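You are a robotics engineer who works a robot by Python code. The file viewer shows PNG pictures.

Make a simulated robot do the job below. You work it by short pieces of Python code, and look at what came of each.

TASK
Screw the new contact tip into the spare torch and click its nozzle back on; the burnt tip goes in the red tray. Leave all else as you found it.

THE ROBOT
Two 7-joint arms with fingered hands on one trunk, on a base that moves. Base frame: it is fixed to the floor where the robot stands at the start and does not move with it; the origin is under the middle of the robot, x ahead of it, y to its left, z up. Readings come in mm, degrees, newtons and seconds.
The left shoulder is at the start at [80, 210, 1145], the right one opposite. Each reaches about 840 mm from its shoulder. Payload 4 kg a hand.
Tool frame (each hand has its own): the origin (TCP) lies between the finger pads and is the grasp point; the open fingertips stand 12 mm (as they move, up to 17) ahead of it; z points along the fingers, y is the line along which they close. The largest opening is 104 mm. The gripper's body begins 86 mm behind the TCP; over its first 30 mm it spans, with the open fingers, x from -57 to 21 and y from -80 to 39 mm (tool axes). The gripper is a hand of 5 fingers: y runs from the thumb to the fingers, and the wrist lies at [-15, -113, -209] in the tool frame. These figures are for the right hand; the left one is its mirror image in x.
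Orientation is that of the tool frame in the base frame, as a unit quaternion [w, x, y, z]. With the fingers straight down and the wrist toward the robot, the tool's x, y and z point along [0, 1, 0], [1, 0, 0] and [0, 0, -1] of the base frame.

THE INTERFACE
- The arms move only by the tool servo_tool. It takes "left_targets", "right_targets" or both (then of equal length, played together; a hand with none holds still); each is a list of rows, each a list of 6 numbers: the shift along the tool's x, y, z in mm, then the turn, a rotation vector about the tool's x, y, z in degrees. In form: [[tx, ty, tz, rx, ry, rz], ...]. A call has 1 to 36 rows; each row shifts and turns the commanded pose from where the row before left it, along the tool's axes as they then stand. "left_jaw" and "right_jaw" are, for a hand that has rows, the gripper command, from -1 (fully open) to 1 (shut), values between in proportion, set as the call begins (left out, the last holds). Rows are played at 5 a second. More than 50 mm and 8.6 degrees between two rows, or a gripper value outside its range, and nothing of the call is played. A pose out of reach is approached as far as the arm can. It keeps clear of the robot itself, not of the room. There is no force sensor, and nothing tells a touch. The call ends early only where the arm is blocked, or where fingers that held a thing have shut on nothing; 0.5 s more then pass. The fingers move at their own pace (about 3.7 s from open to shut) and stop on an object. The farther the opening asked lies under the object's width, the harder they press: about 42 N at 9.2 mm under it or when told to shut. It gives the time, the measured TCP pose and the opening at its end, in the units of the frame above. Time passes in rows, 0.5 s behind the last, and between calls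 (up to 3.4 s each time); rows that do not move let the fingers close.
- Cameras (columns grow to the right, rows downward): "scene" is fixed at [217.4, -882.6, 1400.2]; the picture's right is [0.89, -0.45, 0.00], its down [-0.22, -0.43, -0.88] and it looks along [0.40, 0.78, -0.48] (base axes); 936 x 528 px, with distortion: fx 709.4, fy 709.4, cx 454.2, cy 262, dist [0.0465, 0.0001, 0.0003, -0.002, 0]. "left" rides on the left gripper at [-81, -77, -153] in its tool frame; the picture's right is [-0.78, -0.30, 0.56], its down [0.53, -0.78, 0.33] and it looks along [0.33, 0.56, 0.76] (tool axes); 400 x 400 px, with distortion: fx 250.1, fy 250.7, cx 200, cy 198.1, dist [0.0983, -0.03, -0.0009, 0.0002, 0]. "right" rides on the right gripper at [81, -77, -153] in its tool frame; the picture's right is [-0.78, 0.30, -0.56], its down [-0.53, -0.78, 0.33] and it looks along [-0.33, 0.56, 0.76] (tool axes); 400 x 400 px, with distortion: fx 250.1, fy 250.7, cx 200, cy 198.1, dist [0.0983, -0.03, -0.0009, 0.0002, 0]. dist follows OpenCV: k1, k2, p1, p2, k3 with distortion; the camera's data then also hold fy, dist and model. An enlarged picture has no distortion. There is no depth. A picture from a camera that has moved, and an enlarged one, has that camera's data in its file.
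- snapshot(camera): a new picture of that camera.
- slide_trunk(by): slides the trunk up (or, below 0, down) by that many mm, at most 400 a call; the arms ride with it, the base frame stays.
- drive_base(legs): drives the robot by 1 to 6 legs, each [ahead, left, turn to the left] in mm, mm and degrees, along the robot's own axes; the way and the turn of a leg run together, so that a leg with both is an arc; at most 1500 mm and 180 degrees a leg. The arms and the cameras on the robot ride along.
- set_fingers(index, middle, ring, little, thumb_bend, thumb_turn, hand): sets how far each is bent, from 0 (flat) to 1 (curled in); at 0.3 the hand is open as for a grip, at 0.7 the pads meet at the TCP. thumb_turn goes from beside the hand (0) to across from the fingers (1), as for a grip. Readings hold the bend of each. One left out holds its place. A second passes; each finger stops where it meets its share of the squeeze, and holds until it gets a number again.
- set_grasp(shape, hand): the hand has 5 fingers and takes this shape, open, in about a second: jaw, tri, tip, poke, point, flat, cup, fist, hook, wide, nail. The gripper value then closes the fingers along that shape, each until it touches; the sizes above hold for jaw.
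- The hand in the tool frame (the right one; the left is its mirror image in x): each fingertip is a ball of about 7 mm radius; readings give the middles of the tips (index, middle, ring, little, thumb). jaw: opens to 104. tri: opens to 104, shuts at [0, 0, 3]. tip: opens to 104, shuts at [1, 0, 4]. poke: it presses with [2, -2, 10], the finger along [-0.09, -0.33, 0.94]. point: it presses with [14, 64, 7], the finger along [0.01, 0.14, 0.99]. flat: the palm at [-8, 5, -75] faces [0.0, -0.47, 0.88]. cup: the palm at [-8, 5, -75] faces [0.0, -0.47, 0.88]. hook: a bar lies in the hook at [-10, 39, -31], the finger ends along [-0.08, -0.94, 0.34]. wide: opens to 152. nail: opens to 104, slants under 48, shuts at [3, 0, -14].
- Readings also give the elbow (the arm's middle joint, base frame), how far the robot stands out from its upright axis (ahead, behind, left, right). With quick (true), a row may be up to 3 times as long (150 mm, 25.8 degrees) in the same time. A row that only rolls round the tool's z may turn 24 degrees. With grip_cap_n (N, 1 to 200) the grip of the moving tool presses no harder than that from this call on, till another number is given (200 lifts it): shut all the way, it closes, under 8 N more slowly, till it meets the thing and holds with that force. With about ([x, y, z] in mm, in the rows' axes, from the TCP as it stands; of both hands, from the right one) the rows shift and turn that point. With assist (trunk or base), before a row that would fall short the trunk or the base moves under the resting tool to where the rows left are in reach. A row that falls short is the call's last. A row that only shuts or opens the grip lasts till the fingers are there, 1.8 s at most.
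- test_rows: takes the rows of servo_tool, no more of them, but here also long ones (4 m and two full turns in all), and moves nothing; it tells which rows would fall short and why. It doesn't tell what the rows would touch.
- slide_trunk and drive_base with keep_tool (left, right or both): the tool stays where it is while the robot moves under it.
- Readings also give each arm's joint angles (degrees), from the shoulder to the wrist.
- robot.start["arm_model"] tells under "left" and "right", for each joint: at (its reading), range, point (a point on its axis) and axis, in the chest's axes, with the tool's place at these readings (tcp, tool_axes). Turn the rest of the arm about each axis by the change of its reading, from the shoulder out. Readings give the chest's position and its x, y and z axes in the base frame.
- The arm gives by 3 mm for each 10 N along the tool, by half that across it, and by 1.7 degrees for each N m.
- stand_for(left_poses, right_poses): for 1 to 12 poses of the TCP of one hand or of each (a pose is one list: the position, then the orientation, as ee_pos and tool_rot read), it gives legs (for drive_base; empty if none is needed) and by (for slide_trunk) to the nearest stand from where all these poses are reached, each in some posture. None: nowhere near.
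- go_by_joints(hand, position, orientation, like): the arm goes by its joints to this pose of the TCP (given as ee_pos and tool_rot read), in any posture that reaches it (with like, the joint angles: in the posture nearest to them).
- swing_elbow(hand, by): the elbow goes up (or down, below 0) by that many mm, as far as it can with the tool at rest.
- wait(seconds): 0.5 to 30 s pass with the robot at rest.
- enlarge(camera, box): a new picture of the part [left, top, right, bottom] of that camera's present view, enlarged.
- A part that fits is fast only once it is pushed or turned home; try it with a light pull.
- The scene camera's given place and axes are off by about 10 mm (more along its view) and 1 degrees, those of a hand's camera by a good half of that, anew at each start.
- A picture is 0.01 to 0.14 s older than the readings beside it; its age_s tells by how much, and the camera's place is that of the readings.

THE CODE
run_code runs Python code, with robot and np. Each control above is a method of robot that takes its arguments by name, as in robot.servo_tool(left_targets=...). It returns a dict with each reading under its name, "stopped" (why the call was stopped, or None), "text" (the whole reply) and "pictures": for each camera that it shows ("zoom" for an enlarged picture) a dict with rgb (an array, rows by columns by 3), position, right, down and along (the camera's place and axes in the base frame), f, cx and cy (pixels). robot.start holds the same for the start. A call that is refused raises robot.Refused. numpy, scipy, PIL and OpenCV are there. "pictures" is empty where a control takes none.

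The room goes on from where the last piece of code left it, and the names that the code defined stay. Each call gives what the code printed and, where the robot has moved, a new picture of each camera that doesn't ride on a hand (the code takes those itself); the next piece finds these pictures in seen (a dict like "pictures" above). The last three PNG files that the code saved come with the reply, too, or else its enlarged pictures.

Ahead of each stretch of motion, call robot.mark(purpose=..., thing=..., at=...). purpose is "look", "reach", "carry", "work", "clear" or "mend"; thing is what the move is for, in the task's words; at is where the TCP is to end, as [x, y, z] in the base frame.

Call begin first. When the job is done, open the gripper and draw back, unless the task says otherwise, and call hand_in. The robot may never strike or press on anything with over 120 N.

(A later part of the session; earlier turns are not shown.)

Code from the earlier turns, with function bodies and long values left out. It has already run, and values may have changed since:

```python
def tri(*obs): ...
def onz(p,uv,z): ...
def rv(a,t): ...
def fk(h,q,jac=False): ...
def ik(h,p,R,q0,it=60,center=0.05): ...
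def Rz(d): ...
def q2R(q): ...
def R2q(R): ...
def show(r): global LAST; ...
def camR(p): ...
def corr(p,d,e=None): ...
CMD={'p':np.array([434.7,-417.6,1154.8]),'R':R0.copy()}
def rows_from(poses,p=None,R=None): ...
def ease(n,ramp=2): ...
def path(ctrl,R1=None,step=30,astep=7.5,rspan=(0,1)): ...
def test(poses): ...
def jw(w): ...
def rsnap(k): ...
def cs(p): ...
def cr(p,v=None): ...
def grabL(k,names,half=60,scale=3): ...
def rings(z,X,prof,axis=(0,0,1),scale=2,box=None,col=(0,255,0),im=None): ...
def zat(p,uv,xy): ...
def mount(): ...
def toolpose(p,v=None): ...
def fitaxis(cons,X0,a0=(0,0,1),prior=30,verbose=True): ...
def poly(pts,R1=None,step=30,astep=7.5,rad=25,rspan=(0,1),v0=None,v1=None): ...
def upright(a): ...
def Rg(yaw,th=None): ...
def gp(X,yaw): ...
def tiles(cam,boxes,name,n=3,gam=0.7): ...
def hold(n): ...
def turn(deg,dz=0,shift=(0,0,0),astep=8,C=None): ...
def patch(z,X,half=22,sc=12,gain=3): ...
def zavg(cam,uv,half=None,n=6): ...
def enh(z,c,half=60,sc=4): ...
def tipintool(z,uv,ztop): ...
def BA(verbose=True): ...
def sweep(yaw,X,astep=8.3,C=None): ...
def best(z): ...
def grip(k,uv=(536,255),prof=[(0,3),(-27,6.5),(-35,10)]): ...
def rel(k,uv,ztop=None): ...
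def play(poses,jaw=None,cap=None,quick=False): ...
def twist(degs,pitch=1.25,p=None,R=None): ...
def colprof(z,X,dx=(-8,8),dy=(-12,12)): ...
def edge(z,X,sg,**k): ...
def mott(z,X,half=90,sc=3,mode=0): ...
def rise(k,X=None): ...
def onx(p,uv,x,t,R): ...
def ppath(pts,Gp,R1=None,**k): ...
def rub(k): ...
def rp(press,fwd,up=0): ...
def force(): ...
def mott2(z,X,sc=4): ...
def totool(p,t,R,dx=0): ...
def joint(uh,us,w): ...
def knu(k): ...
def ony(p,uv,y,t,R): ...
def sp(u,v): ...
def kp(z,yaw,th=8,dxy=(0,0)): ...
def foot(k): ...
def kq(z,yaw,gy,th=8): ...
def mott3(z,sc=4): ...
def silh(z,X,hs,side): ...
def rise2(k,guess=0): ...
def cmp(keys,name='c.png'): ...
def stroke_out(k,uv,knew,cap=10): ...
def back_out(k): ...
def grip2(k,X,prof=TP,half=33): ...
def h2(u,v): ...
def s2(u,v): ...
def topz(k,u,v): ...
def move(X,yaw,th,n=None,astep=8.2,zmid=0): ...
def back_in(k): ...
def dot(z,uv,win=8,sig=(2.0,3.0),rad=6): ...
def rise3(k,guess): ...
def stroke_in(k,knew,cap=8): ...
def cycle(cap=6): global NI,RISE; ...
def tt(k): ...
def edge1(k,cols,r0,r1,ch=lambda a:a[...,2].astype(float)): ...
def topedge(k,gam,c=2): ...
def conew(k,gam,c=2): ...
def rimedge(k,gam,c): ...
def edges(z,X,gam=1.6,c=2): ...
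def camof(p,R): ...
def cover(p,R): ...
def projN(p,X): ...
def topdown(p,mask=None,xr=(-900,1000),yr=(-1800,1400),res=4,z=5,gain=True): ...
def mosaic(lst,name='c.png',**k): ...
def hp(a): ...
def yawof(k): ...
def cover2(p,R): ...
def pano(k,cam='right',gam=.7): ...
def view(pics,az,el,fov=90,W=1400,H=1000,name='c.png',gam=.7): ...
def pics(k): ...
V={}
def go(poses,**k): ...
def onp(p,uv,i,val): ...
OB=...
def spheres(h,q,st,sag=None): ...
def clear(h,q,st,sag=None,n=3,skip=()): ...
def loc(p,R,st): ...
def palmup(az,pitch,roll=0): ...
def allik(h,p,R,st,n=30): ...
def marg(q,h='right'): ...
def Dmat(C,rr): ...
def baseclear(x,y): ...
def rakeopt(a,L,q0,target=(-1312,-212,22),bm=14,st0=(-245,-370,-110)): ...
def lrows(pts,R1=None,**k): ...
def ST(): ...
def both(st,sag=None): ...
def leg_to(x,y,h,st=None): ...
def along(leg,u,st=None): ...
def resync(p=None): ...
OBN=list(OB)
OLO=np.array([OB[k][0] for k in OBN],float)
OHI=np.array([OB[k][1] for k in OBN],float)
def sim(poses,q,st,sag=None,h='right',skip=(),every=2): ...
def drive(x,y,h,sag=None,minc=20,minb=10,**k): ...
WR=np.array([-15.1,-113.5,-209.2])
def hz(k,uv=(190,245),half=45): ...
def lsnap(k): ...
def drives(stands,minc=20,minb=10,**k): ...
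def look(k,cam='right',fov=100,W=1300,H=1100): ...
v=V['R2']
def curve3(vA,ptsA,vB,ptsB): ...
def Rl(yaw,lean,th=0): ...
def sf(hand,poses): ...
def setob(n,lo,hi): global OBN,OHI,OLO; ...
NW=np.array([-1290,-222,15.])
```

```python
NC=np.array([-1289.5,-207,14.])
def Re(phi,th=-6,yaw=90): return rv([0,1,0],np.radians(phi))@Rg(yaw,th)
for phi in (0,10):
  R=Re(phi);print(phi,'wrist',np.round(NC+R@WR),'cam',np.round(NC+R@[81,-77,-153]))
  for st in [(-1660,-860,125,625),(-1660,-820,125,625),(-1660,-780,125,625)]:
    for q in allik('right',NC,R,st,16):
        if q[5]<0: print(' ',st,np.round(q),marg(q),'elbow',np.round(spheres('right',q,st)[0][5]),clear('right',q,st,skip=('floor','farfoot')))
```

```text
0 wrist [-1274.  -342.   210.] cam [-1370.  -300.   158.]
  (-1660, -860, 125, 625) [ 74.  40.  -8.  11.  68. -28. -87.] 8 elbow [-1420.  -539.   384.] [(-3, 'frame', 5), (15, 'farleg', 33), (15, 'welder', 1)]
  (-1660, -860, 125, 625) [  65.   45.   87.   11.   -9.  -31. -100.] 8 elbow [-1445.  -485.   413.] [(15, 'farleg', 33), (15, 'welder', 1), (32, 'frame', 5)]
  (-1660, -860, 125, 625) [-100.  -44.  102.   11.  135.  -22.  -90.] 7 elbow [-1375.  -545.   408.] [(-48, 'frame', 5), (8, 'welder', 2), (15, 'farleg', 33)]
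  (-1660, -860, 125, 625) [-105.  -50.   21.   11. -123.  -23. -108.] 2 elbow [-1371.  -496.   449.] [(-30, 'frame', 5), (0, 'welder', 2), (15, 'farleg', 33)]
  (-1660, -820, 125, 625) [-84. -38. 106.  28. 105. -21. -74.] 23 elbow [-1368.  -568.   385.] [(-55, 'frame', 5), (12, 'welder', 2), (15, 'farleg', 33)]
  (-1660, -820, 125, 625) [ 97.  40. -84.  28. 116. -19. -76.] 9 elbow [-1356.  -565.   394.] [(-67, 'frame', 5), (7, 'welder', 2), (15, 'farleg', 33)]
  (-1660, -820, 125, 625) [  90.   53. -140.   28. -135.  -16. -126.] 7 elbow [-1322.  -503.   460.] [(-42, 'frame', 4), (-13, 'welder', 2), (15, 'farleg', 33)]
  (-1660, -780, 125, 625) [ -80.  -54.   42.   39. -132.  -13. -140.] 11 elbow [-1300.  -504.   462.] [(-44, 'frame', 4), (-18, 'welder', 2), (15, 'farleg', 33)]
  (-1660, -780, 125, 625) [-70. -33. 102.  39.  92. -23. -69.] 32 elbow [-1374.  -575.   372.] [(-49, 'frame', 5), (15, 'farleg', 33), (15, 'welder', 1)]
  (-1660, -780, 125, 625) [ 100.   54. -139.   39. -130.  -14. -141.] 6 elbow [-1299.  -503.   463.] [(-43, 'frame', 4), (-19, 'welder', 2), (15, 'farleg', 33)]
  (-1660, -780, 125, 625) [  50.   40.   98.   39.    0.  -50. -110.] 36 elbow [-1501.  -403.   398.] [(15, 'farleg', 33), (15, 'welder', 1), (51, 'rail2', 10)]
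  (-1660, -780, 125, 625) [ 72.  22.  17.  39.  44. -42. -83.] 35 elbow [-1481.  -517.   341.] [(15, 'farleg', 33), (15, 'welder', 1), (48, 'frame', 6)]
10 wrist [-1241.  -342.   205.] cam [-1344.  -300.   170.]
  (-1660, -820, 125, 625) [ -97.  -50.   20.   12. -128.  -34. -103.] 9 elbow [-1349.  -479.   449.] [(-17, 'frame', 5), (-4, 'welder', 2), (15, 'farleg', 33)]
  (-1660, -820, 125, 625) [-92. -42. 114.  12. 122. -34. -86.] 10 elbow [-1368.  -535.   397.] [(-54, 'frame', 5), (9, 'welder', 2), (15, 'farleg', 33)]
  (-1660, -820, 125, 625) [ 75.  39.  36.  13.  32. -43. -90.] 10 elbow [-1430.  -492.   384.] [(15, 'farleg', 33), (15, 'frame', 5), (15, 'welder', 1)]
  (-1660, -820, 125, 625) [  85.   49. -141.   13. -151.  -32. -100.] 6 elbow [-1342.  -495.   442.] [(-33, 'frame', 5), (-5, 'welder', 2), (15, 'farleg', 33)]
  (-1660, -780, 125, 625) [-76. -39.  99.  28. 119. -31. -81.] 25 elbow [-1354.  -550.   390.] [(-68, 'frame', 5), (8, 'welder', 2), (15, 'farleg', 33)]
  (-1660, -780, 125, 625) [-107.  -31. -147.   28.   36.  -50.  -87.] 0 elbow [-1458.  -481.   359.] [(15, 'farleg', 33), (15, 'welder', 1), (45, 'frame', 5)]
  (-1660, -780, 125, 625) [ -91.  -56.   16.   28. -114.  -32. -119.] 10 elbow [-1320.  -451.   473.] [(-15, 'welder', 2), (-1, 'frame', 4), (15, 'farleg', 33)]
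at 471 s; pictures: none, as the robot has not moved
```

```python
STG=(-1660,-805,125,625)
qg,e,_=ik('right',*loc(NC,Re(0),STG),[62,35,55,30,25,-42,-90],it=100,center=0);print(np.round(qg),e,clear('right',qg,STG,n=5,skip=('floor','farfoot')))
st=ST();q0=np.array(LAST['right_joint angles'])
def toW(p,R,st): return Rz(st[2])@p+[st[0],st[1],st[3]],Rz(st[2])@R
for W,yaw,th in [([380,-500,-230],-45,-35),([350,-500,-260],-50,-35),([330,-470,-250],-50,-35)]:
    R=Rg(yaw,th);p=np.array(W)-R@WR
    q1,e,pts=ik('right',p,R,[50,20,20,90,20,-60,-80],it=100,center=0);print(np.round(p),np.round(q1),round(e),'elbow',np.round(pts[3]),np.round(toW(p,R,st)[0]))
    for u in np.linspace(0,1,7):
        t,Rt,pts=fk('right',q0+u*(q1-q0));print('   ',np.round(t),np.round(pts[3]),clear('right',q0+u*(q1-q0),st,n=1))
print(np.round(fk('left',LAST['left_joint angles'])[2]))
```

```text
[ 58.  31.  54.  33.  25. -43. -92.] 4.5140086338081893e-13 [(15, 'farleg', 33), (15, 'welder', 1), (51, 'rail2', 10), (65, 'frame', 6), (120, 'shelf', 13)]
[ 541. -640. -336.] [ 26.  30.  30.  67.   5. -23. -21.] 0 elbow [ 205. -259. -267.] [-1975. -1119.   455.]
    [ 191. -534. -344.] [  15. -499.  -41.] [(235, 'frame', 5)]
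    [ 403. -515. -292.] [  74. -495.  -91.] [(262, 'frame', 5)]
    [ 544. -492. -194.] [ 129. -469. -139.] [(308, 'welder', 5)]
    [ 611. -506. -114.] [ 174. -426. -182.] [(364, 'welder', 5)]
    [ 625. -558. -107.] [ 203. -371. -218.] [(427, 'welder', 5)]
    [ 603. -614. -189.] [ 213. -313. -246.] [(384, 'plat0', 29)]
    [ 541. -640. -336.] [ 205. -259. -267.] [(265, 'plat0', 28)]
[ 498. -653. -366.] [ 25.  26.  34.  67.   5. -18. -20.] 0 elbow [ 187. -248. -277.] [-1933. -1105.   425.]
    [ 191. -534. -344.] [  15. -499.  -41.] [(235, 'frame', 5)]
    [ 408. -510. -293.] [  74. -493.  -95.] [(264, 'frame', 5)]
    [ 549. -486. -193.] [ 129. -465. -146.] [(311, 'welder', 5)]
    [ 611. -506. -115.] [ 172. -419. -192.] [(370, 'welder', 5)]
    [ 617. -566. -117.] [ 197. -361. -229.] [(434, 'welder', 5)]
    [ 582. -626. -213.] [ 201. -301. -257.] [(359, 'plat0', 29)]
    [ 498. -653. -366.] [ 187. -248. -277.] [(236, 'plat0', 28)]
[ 478. -623. -356.] [ 22.  18.  32.  78.  -1. -22.  -9.] 0 elbow [ 155. -229. -289.] [-1912. -1135.   435.]
    [ 191. -534. -344.] [  15. -499.  -41.] [(235, 'frame', 5)]
    [ 411. -492. -296.] [  77. -491. -101.] [(267, 'frame', 5)]
    [ 550. -453. -198.] [ 132. -458. -157.] [(319, 'welder', 5)]
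    [ 609. -463. -122.] [ 172. -406. -206.] [(383, 'welder', 5)]
    [ 614. -518. -126.] [ 189. -342. -244.] [(451, 'welder', 5)]
    [ 574. -581. -217.] [ 183. -279. -272.] [(390, 'plat0', 29)]
    [ 478. -623. -356.] [ 155. -229. -289.] [(266, 'plat0', 28)]
[[ 77. 212.  70.]
 [ 77. 212.  -0.]
 [142. 150.   4.]
 [283.  -8.  -0.]
 [284.  78.  48.]
 [324. 241. 164.]
 [366. 233. 109.]]
at 471 s; pictures: none, as the robot has not moved
```

```python
R=Rg(-52,-35);p=np.array([380,-490,-150])-R@WR
q1,e,pts=ik('right',p,R,[40,30,30,80,20,-40,-50],it=100,center=0);print(np.round(p),np.round(q1),round(e),'elbow',np.round(pts[3]))
pw,Rw=toW(p,R,ST());print(pw)
robot.mark(purpose='mend',thing='dropped nozzle',at=[float(v) for v in pw])
try:
    r=robot.go_by_joints(hand='right',position=[float(v) for v in pw],orientation=[float(v) for v in R2q(Rw)],like=[float(v) for v in q1]);show(r);resync();look('R4')
except robot.Refused as e:
    print('refused',e);ps=poly([pw],Rw,step=40,astep=8.3);print(len(ps));sim(ps,LAST['right_joint angles'],ST());test(ps)
```

```text
[ 523. -649. -256.] [ 17.  36.  40.  78. -13. -35. -11.] 0 elbow [ 238. -245. -251.]
[-1957.22 -1110.47   534.93]
t 476.9 stopped None pos [-1956.6, -1110.8, 534.9] yaw 128.8 z [-0.359, 0.444, -0.821] w 44.4
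 tips [[8.4, 28.7, 4.0], [-8.3, 30.9, 4.4], [-24.5, -7.5, -54.6], [-35.6, -8.4, -62.3], [-0.3, -29.7, 2.4]] bend [0.53, 0.53, 0.95, 0.96, 0.52, 1.0]
 q [16.3, 36.3, 41.8, 79.5, -11.7, -35.5, -12.5] elbow [-1670.4, -1511.6, 539.3] chest [-1428.5, -1753.4, 791.4]
R4 [-1926.8 -1277.7   617.3] [-0.3   0.9  -0.31]
at 477 s; pictures: scene, R4.png
```

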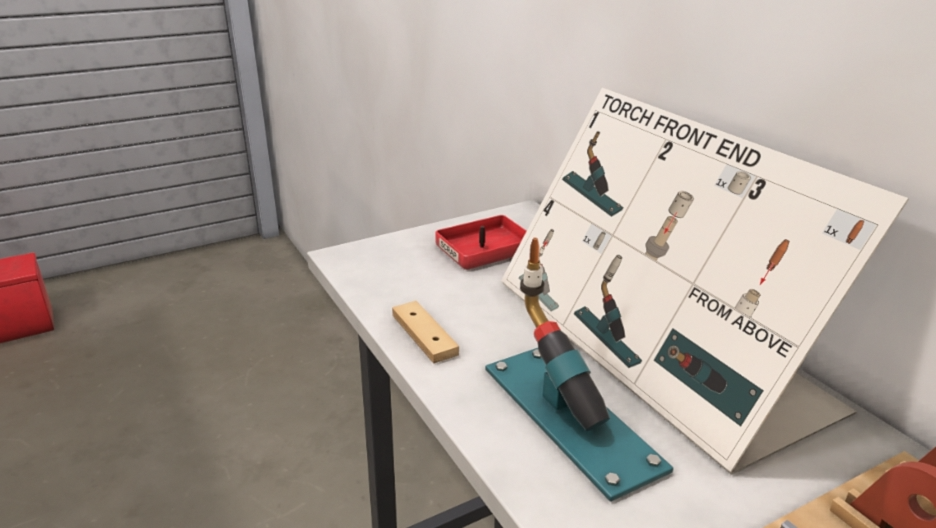

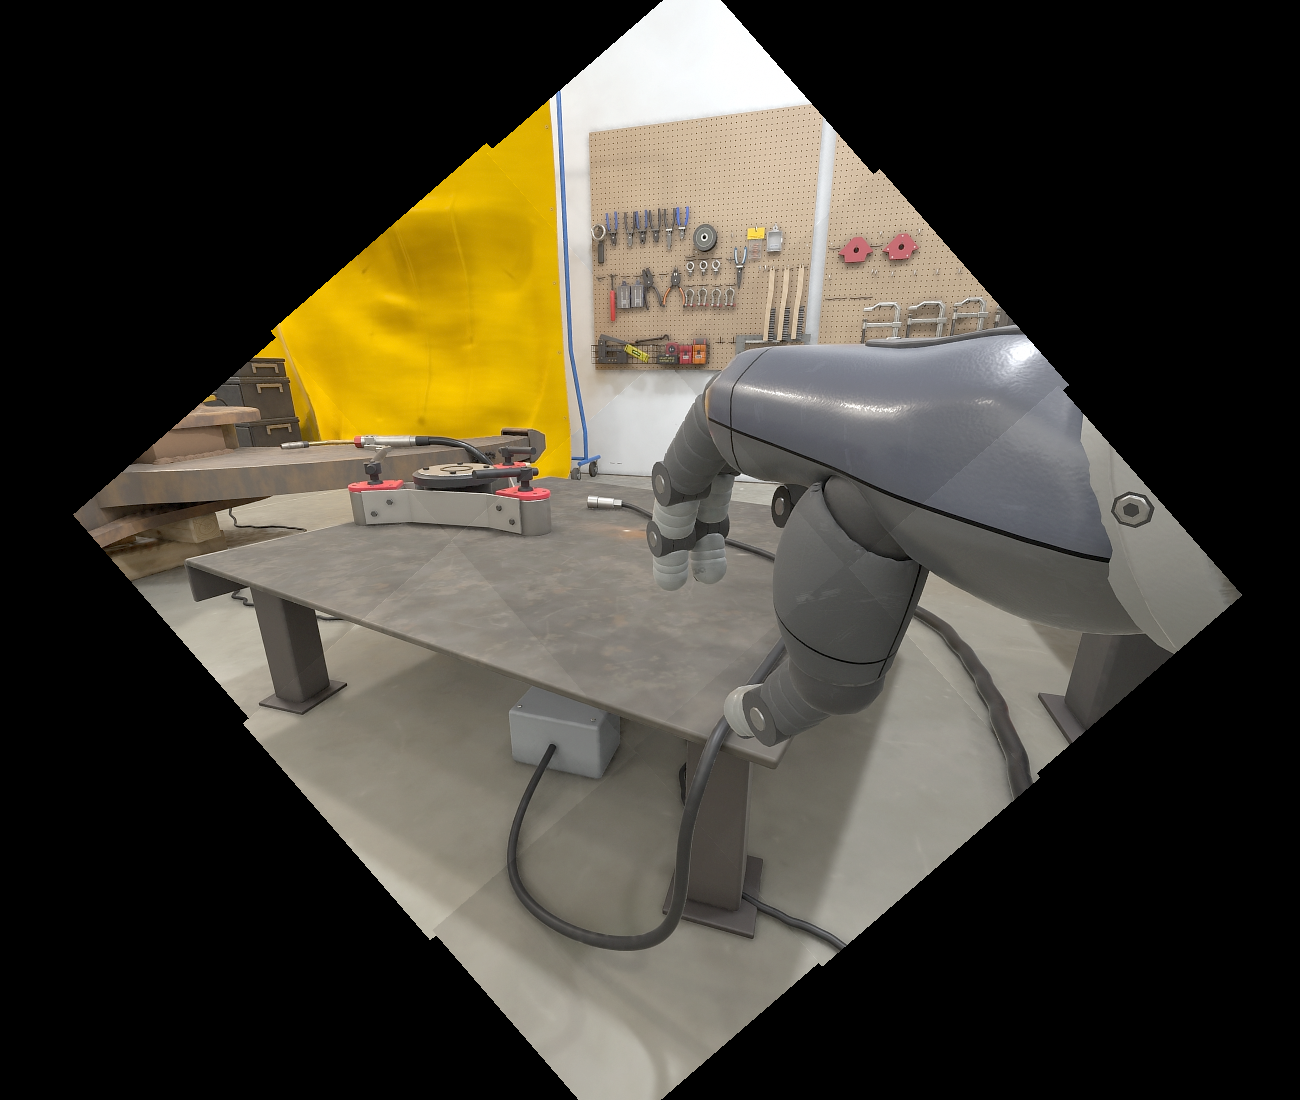

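```python
v=V['R4']
for n,uv,z in [('foot',(753,938),0),('foot',(762,860),8),('foot',(663,912),0),('leg',(740,910),8),('leg',(748,872),8),('corner',(775,762),295),('box',(600,778),0),('cable',(630,945),8),('cable',(840,945),6),('hose',(1020,780),16),('hose',(960,645),16)]:
    print(n,np.round(onz(v,uv,z)))
print(tri((V['R3'],(447,322)),(v,(776,760))))
robot.mark(purpose='mend',thing='dropped nozzle',at=[-1490,-1100,535])
r=drives([(-1720,-1890,125)])
look('R5');look('L5','left')
```

```text
foot [-1957.  -812.     0.]
foot [-1960.  -708.     8.]
foot [-2065.  -814.     0.]
leg [-1976.  -788.     8.]
leg [-1975.  -732.     8.]
corner [-1946.  -872.   295.]
box [-2229.  -625.     0.]
cable [-2088.  -869.     8.]
cable [-1862.  -793.     6.]
hose [-1594.  -440.    16.]
hose [-1595.    30.    16.]
(array([-1945.08,  -868.14,   296.82]), [1.85, 1.85])
leg [205. 265. -56.] worst ([(137, 'welder', 26), (158, 'frame', 26)], [(713, 'floor', 1)], 718) base 520
t 479.8 stopped None pos [-1483.5, -1095.5, 535.5] yaw 72.8 z [0.167, 0.546, -0.821] w 44.4
 tips [[8.4, 28.7, 4.0], [-8.3, 30.9, 4.4], [-24.5, -7.5, -54.6], [-35.6, -8.4, -62.3], [-0.3, -29.7, 2.4]] bend [0.53, 0.53, 0.95, 0.96, 0.52, 1.0]
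 q [16.3, 36.3, 41.7, 79.5, -11.6, -35.6, -12.6] elbow [-1655.7, -1557.0, 540.4] chest [-1718.9, -1895.2, 790.8]
 stand [-1718.9 -1895.2   124.8   790.8] [-1718.8, -1896.1, 125.0]
R5 [-1605.6 -1214.8   617. ] [ 0.58  0.75 -0.31]
L5 [-2027.8 -1688.3   897.2] [-0.54  0.36 -0.76]
at 480 s; pictures: scene, R5.png, L5.png
```

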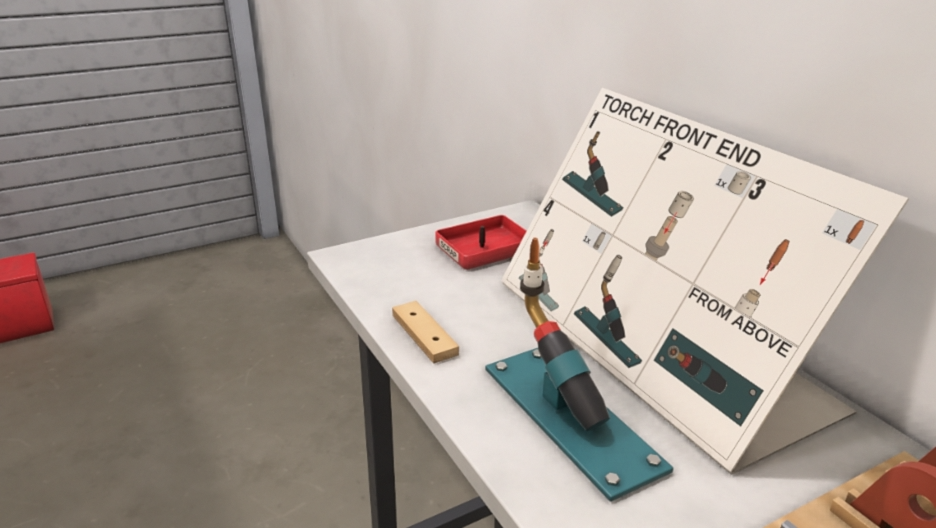

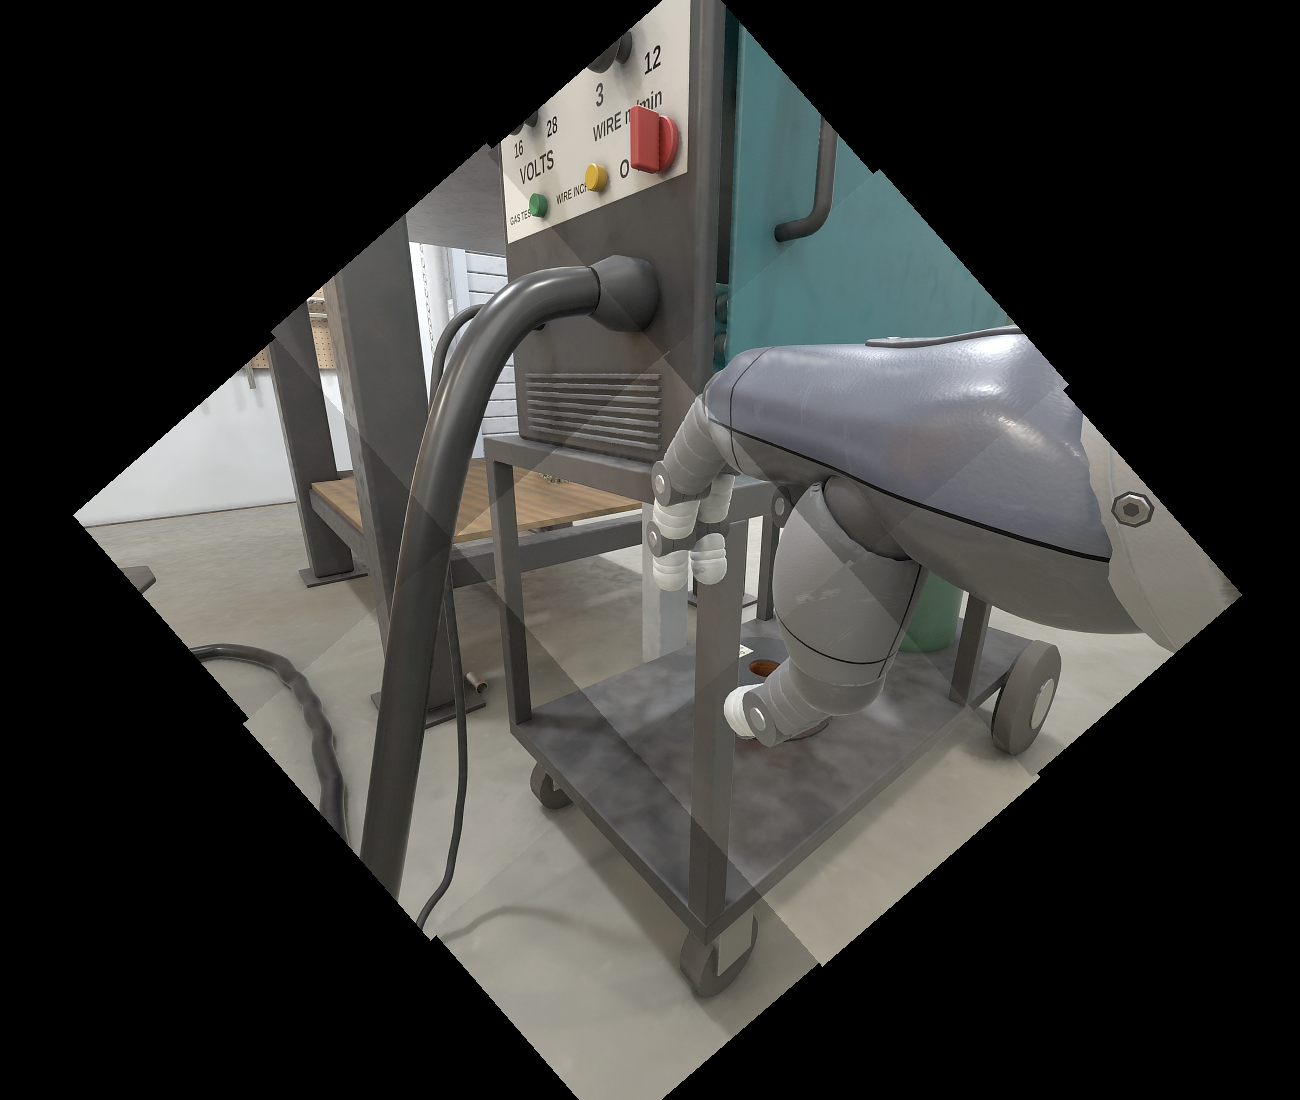

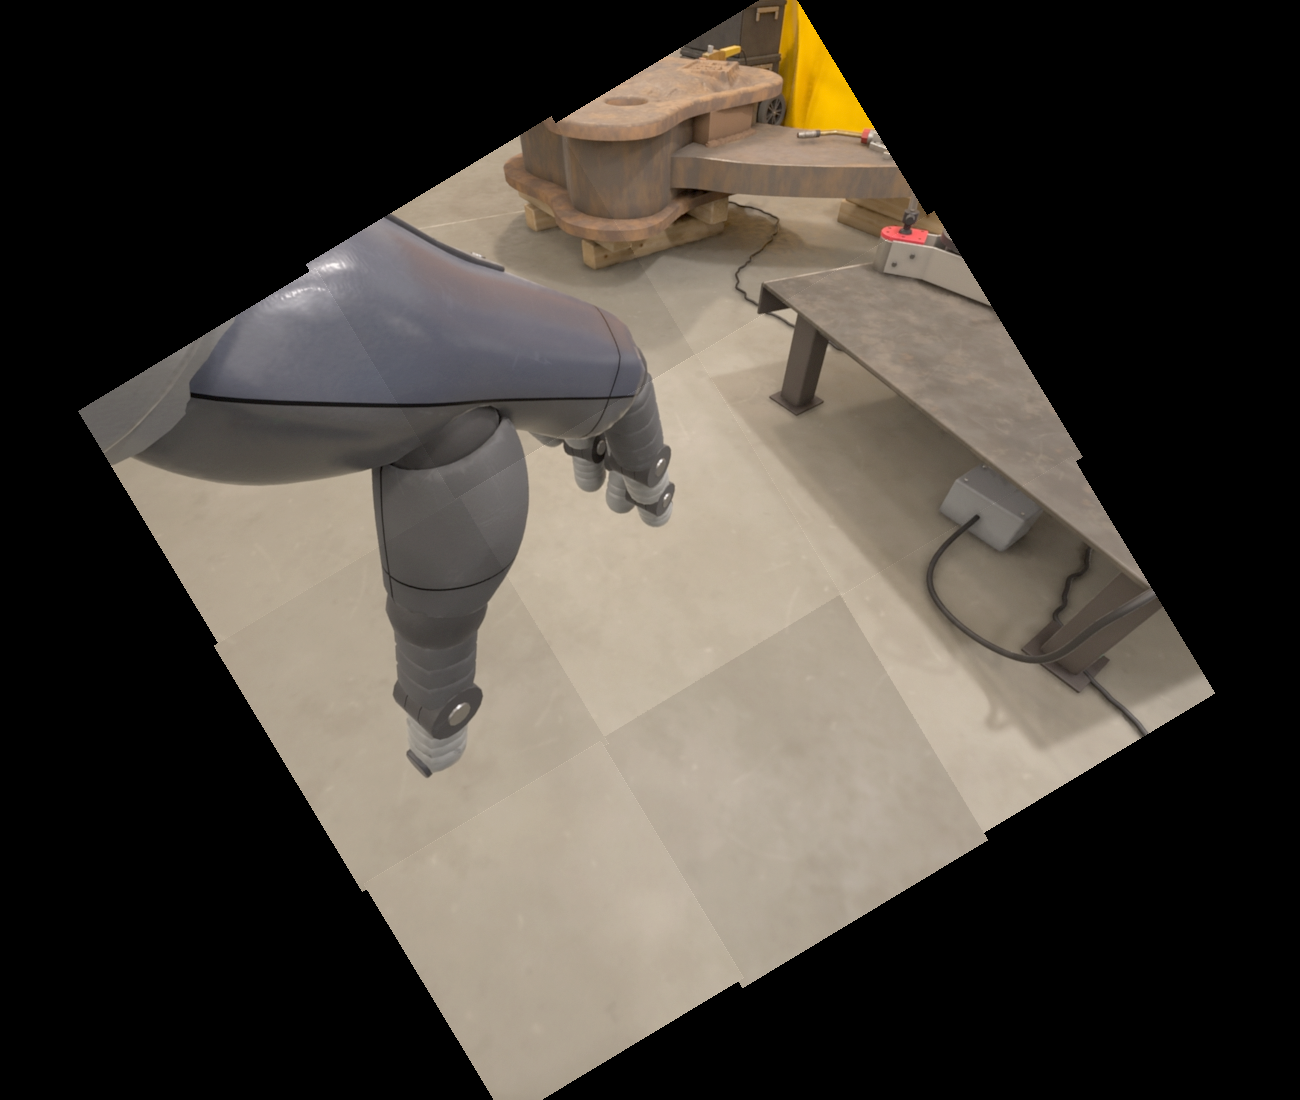

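```python
v=V['R5']
print('deck corner',tri((V['R3'],(979,589)),(v,(706,930))),tri((V['R3'],(942,389)),(v,(511,726))))
print('noz',tri((V['R2'],(694,323)),(V['R3'],(936,360)),(v,(476,683))))
for n,uv,y in [('hose top',(540,292),-848),('hose',(470,365),-848),('hose',(430,520),-848),('conn',(595,290),-848),('switch',(635,138),-870)]: print(n,np.round(onp(v,uv,1,y)))
setob('welder',[-1405,-930,480],[-760,-560,1200]);setob('platleg',[-2045,-795,0],[-1972,-725,270])
def baseclear(x,y):
    j=[OBN.index(k) for k in ('foot','leg','wheel','deck','leg2','shelf','bleg','platleg','farfoot')];c=np.array([x,y]);return np.linalg.norm(np.maximum(np.maximum(OLO[j,:2]-c,c-OHI[j,:2]),0),axis=1)-270
robot.mark(purpose='mend',thing='dropped nozzle',at=[-1726,-330,535])
t0=LAST['time'];r=drives([(-1690,-1760,145),(-1672,-1160,145)]);print(LAST['time']-t0)
look('R6');look('L6','left')
```

```text
deck corner (array([-1357.51,  -969.79,   153.43]), [0.35, 0.35]) (array([-1355.44,  -555.41,   130.99]), [5.33, 5.33])
noz (array([-1290.8 ,  -203.58,     7.79]), [2.93, 2.52, 5.0])
hose top [-1423.  -848.   676.]
hose [-1477.  -848.   628.]
hose [-1514.  -848.   528.]
conn [-1378.  -848.   681.]
switch [-1357.  -870.   773.]
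leg [  76. -116.   20.] worst ([(145, 'welder', 26), (158, 'frame', 26)], [(712, 'floor', 1)], 710) base 591
leg [ 329. -502.    0.] worst ([(133, 'welder', 1), (182, 'frame', 1)], [(429, 'welder', 5)], 101) base 101
t 484.2 stopped None pos [-1743.1, -328.8, 534.4] yaw 93.4 z [-0.032, 0.568, -0.822] w 44.4
 tips [[8.4, 28.7, 4.0], [-8.3, 30.9, 4.4], [-24.5, -7.5, -54.6], [-35.6, -8.4, -62.3], [-0.3, -29.7, 2.4]] bend [0.53, 0.53, 0.95, 0.96, 0.52, 1.0]
 q [16.2, 36.3, 41.7, 79.7, -11.7, -35.7, -12.5] elbow [-1743.8, -823.0, 538.6] chest [-1685.5, -1158.2, 789.5]
 stand [-1685.5 -1158.2   145.1   789.5] [-1682.6, -1159.9, 145.0]
4.399999999999977
R6 [-1816.   -482.6   617.4] [ 0.28  0.91 -0.31]
L6 [-2049.1 -1072.6   896.4] [-0.63  0.15 -0.76]
at 484 s; pictures: scene, R6.png, L6.png
```

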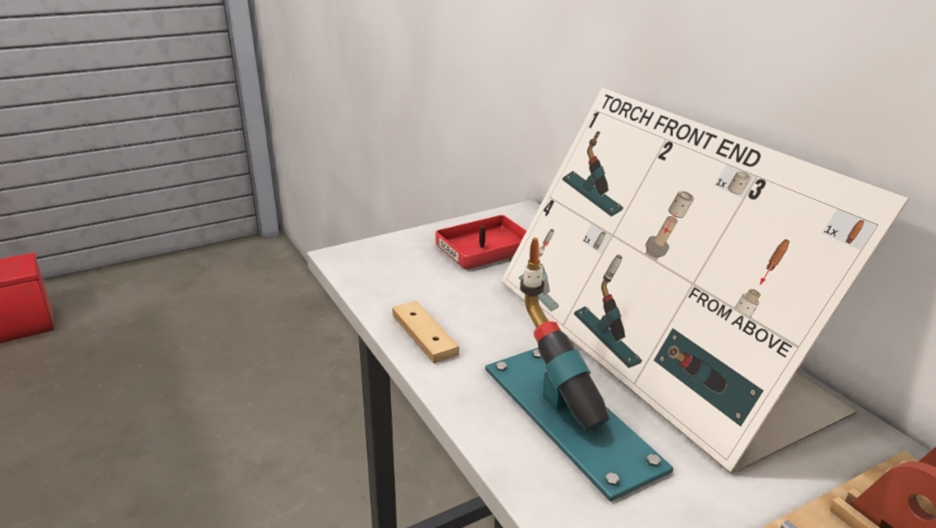

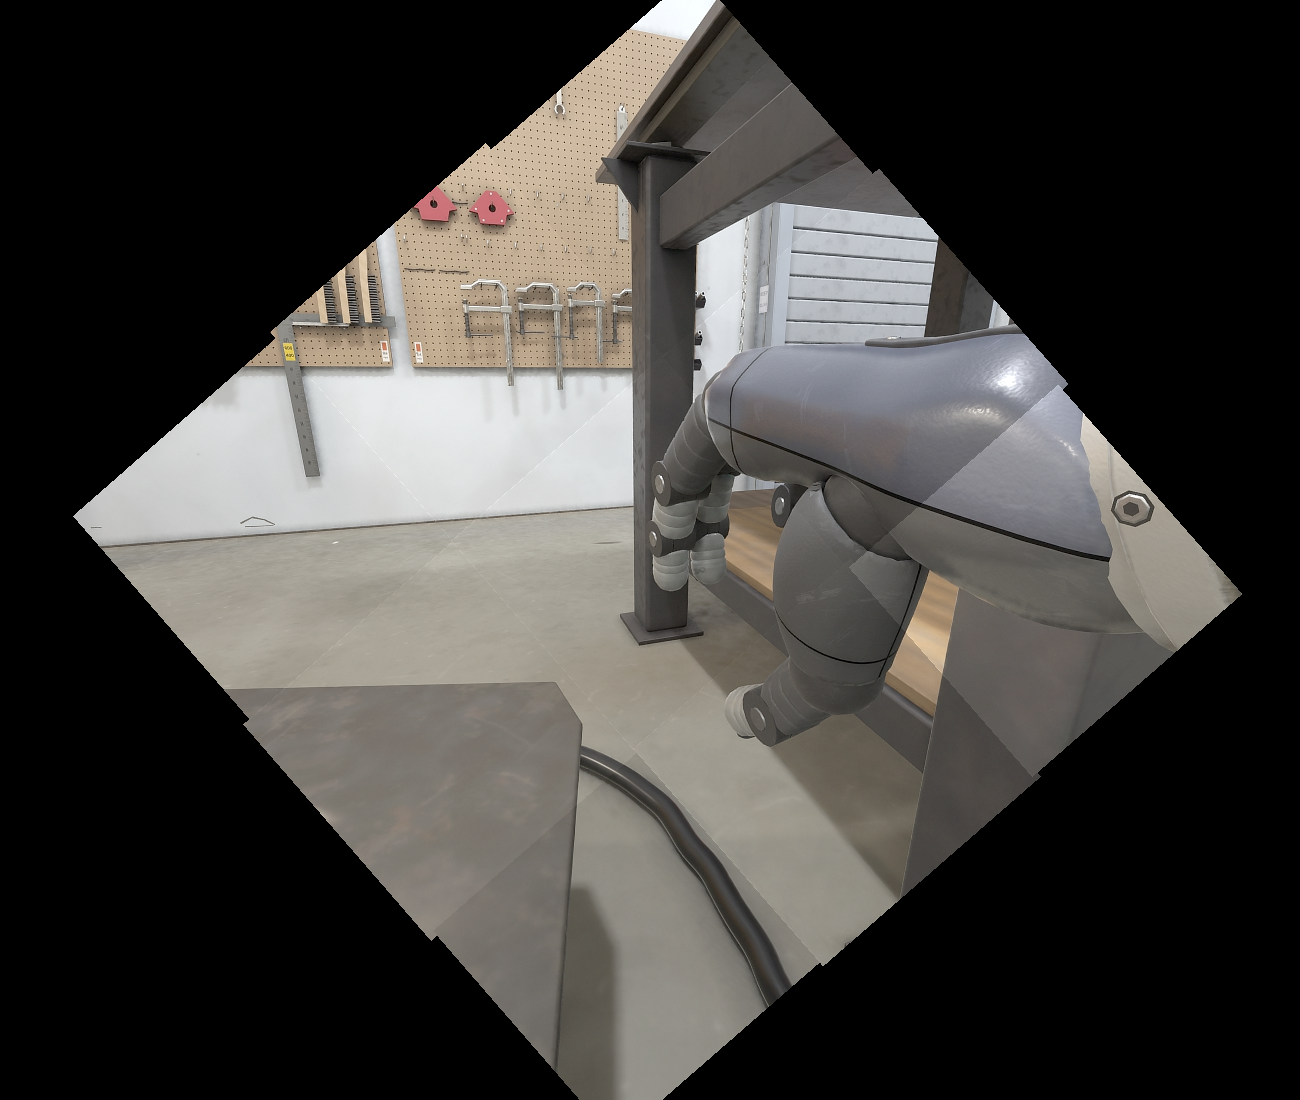

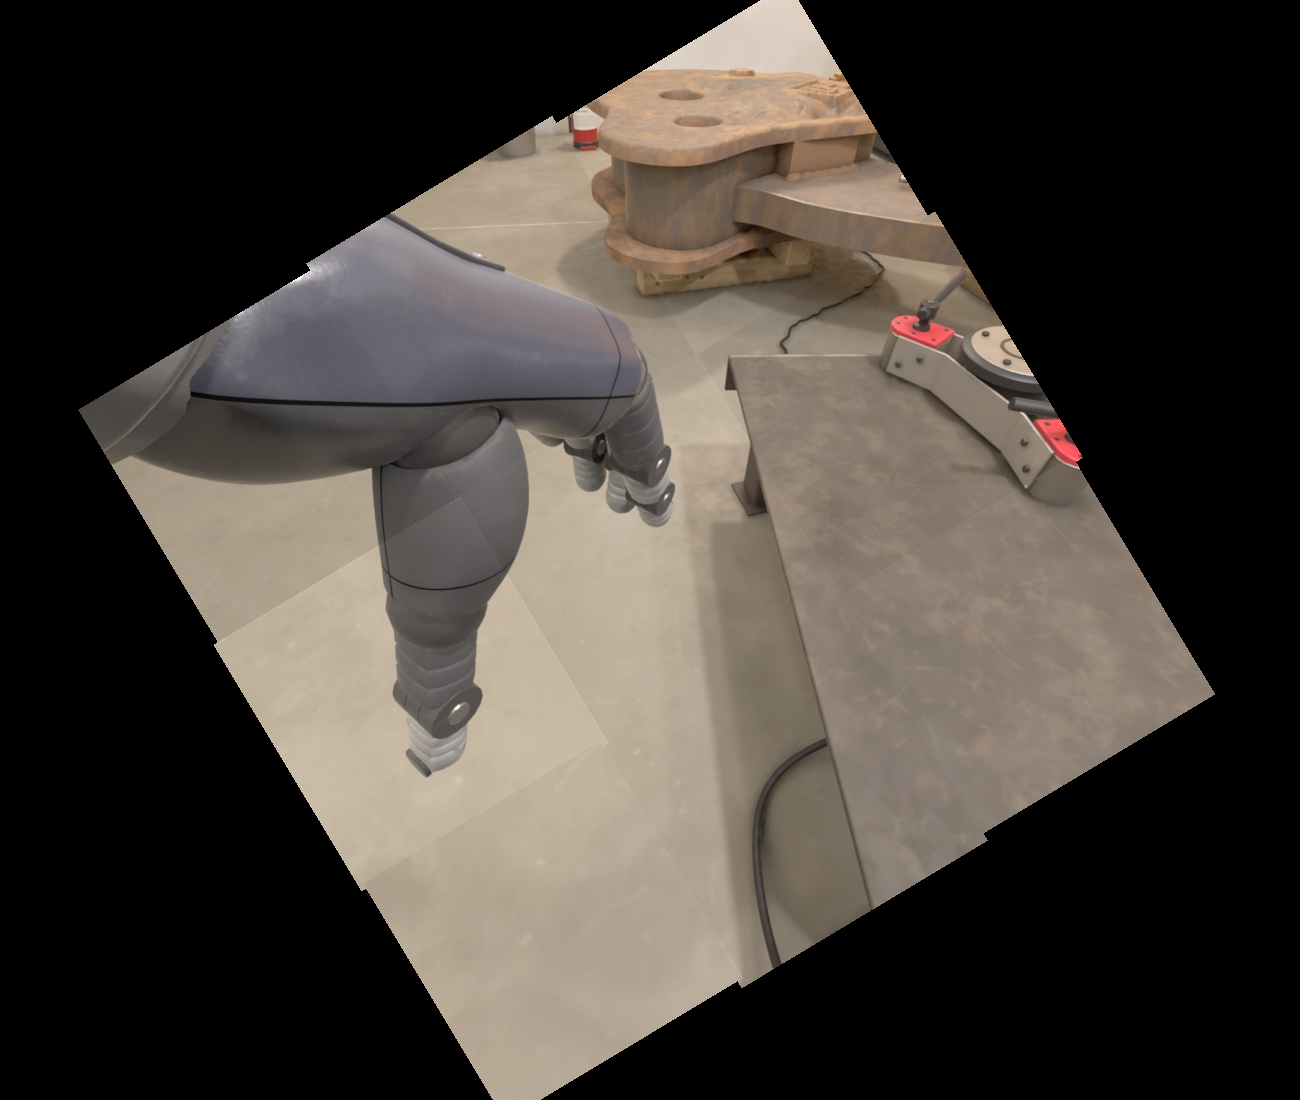

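```python
ps=ppath([[-1640,-475,450]],WR,Re(0),step=35)
q1,w=sim(ps,LAST['right_joint angles'],ST(),every=3)
robot.mark(purpose='mend',thing='dropped nozzle',at=[float(v) for v in ps[-1][0]])
if w>30:
    r=go(ps)
    if r and not r['stopped']:
        t0=LAST['time'];r=drives([(-1675,-1040,140)],keep_tool='right');print(LAST['time']-t0);print(r['text'][:400])
```

```text
[-1738.  -328.   515.] [ 17.  36.  42.  77. -11. -35. -13.] 0 [(147, 'welder', 1), (196, 'frame', 1), (207, 'plat5', 29)]
[-1706.  -328.   411.] [ 24.  36.  43.  63. -10. -32. -16.] 0 [(137, 'plat5', 27), (147, 'welder', 1), (151, 'plat4', 29)]
[-1669.  -336.   295.] [ 36.  41.  44.  38. -14. -26. -19.] 0 [(117, 'plat5', 25), (133, 'plat4', 33), (141, 'plat6', 19)]
[-1655.  -340.   254.] [ 44.  45.  44.  24. -20. -21. -17.] 0 [(112, 'plat4', 33), (127, 'plat5', 18), (130, 'plat3', 33)]
t 487.0 stopped None pos [-1655.1, -340.1, 253.9] yaw 90.0 z [-0.006, 0.104, -0.995] w 44.6
 tips [[8.4, 28.7, 4.0], [-8.3, 30.9, 4.4], [-24.5, -7.5, -54.6], [-35.6, -8.4, -62.3], [-0.3, -29.7, 2.4]] bend [0.53, 0.53, 0.95, 0.96, 0.52, 1.0]
 q [44.0, 44.3, 41.6, 24.8, -17.9, -22.1, -16.8] elbow [-1681.6, -752.6, 565.7] chest [-1685.5, -1158.4, 790.4]
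leg [  64. -100.   -5.] worst ([(61, 'farleg', 16), (105, 'shelf', 16)], [(413, 'welder', 5)], 58) base 58
t 490.1 stopped None pos [-1654.7, -340.4, 254.5] yaw 90.2 z [0.004, 0.106, -0.994] w 44.6
 tips [[8.4, 28.7, 4.0], [-8.3, 30.9, 4.4], [-24.5, -7.5, -54.6], [-35.6, -8.4, -62.3], [-0.3, -29.7, 2.4]] bend [0.53, 0.53, 0.95, 0.96, 0.52, 1.0]
 q [12.7, 18.9, 45.5, 62.8, -9.8, -33.7, -5.9] elbow [-1664.7, -774.0, 501.4] chest [-1673.0, -1041.0, 789.4]
 stand [-1673.  -1041.    140.2   789.4] [-1673.8, -1038.8, 140.3]
3.1000000000000227
time: 490.1
left_ee_pos: [-2137.9, -917.6, 745.2]
left_tool_rot: [0.001, -0.347, 0.938, 0.001]
left_width: 103.7
left_shape: jaw
left_bend: [0.3, 0.3, 0.3, 0.3, 0.3, 0.97]
left_fingertips: [[-6.7, 58.3, 2.6], [11.3, 59.7, 4.1], [28.3, 59.4, -0.2], [42.7, 57.5, -19.6], [0.4, -59.5, 1.9]]
left_joint angles: [-43.9, 92.3, 50.6, 112.8, -68.6, -114.7, -64.2]
left_elbow: [-1883.6, -852.6, 793.5]
right_e
at 490 s; pictures: scene
```

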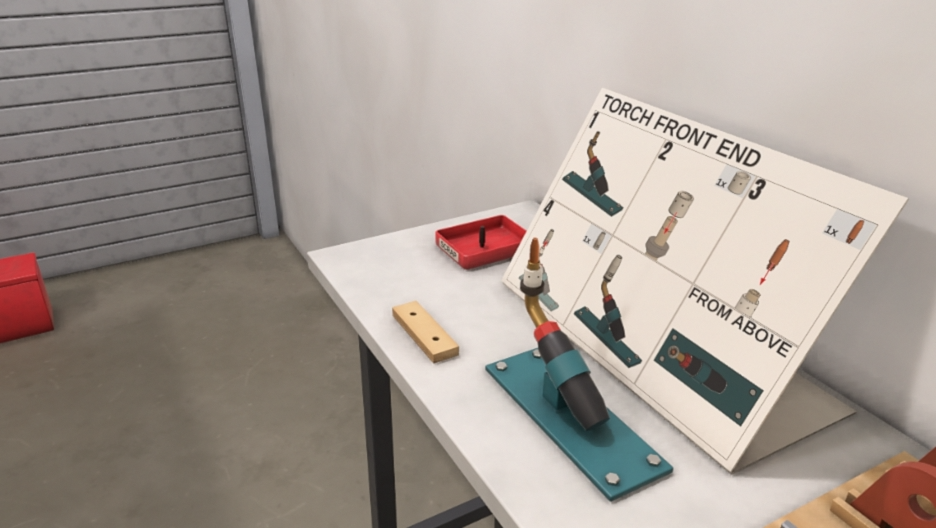

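```python
def kdrive(x,y,h,minc=20,minb=10):
    lg=leg_to(x,y,h);q=LAST['right_joint angles'];w=999
    for u in np.linspace(0,1,8):
        st=along(lg,u);q,e,_=ik('right',*loc(CMD['p'],CMD['R'],st),q,it=20,center=.02);c=clear('right',q,st,n=2);cl=clear('left',LAST['left_joint angles'],st,n=1);b=baseclear(st[0],st[1]).min()
        print(np.round(st),np.round(q),round(e),c,cl,int(b));w=min(w,c[0][0]-minc,cl[0][0]-minc,b-minb,1-e)
    if w<0: print('NOT DRIVEN');return
    r=robot.drive_base(legs=[lg],keep_tool='right');show(r);resync();print(' stand',np.round(ST(),1));return r
robot.mark(purpose='mend',thing='dropped nozzle',at=[-1655,-340,254])
r=kdrive(-1665,-815,127)
look('R7')
```

```text
[-1673. -1041.   140.   789.] [ 13.  19.  45.  62. -10. -33.  -6.] 0 [(113, 'plat4', 33), (116, 'welder', 1)] [(412, 'welder', 5)] 56
[-1675. -1009.   138.   789.] [  5.  13.  45.  69. -10. -35.   1.] 0 [(111, 'welder', 1), (113, 'plat4', 33)] [(408, 'welder', 5)] 52
[-1676.  -976.   136.   789.] [ -3.   6.  44.  74. -11. -36.  10.] 0 [(105, 'welder', 1), (113, 'plat4', 33)] [(402, 'welder', 5)] 51
[-1676.  -944.   135.   789.] [-10.  -1.  41.  79. -14. -37.  21.] 0 [(98, 'welder', 1), (113, 'plat4', 33)] [(395, 'welder', 5)] 50
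[-1675.  -912.   133.   789.] [-14.  -8.  36.  84. -18. -39.  33.] 0 [(61, 'welder', 5), (111, 'frame', 5)] [(387, 'welder', 5)] 49
[-1673.  -879.   131.   789.] [-17. -13.  29.  88. -23. -41.  43.] 0 [(28, 'welder', 5), (78, 'frame', 5)] [(378, 'welder', 5)] 41
[-1669.  -847.   129.   789.] [-18. -17.  22.  91. -28. -43.  52.] 0 [(0, 'welder', 5), (50, 'frame', 5)] [(367, 'welder', 5)] 37
[-1665.  -815.   127.   789.] [-19. -20.  15.  93. -33. -45.  60.] 0 [(-23, 'welder', 5), (26, 'frame', 5)] [(356, 'welder', 5)] 37
NOT DRIVEN
R7 [-1737.7  -432.2   399.5] [ 0.33  0.63 -0.7 ]
at 490 s; pictures: R7.png
```

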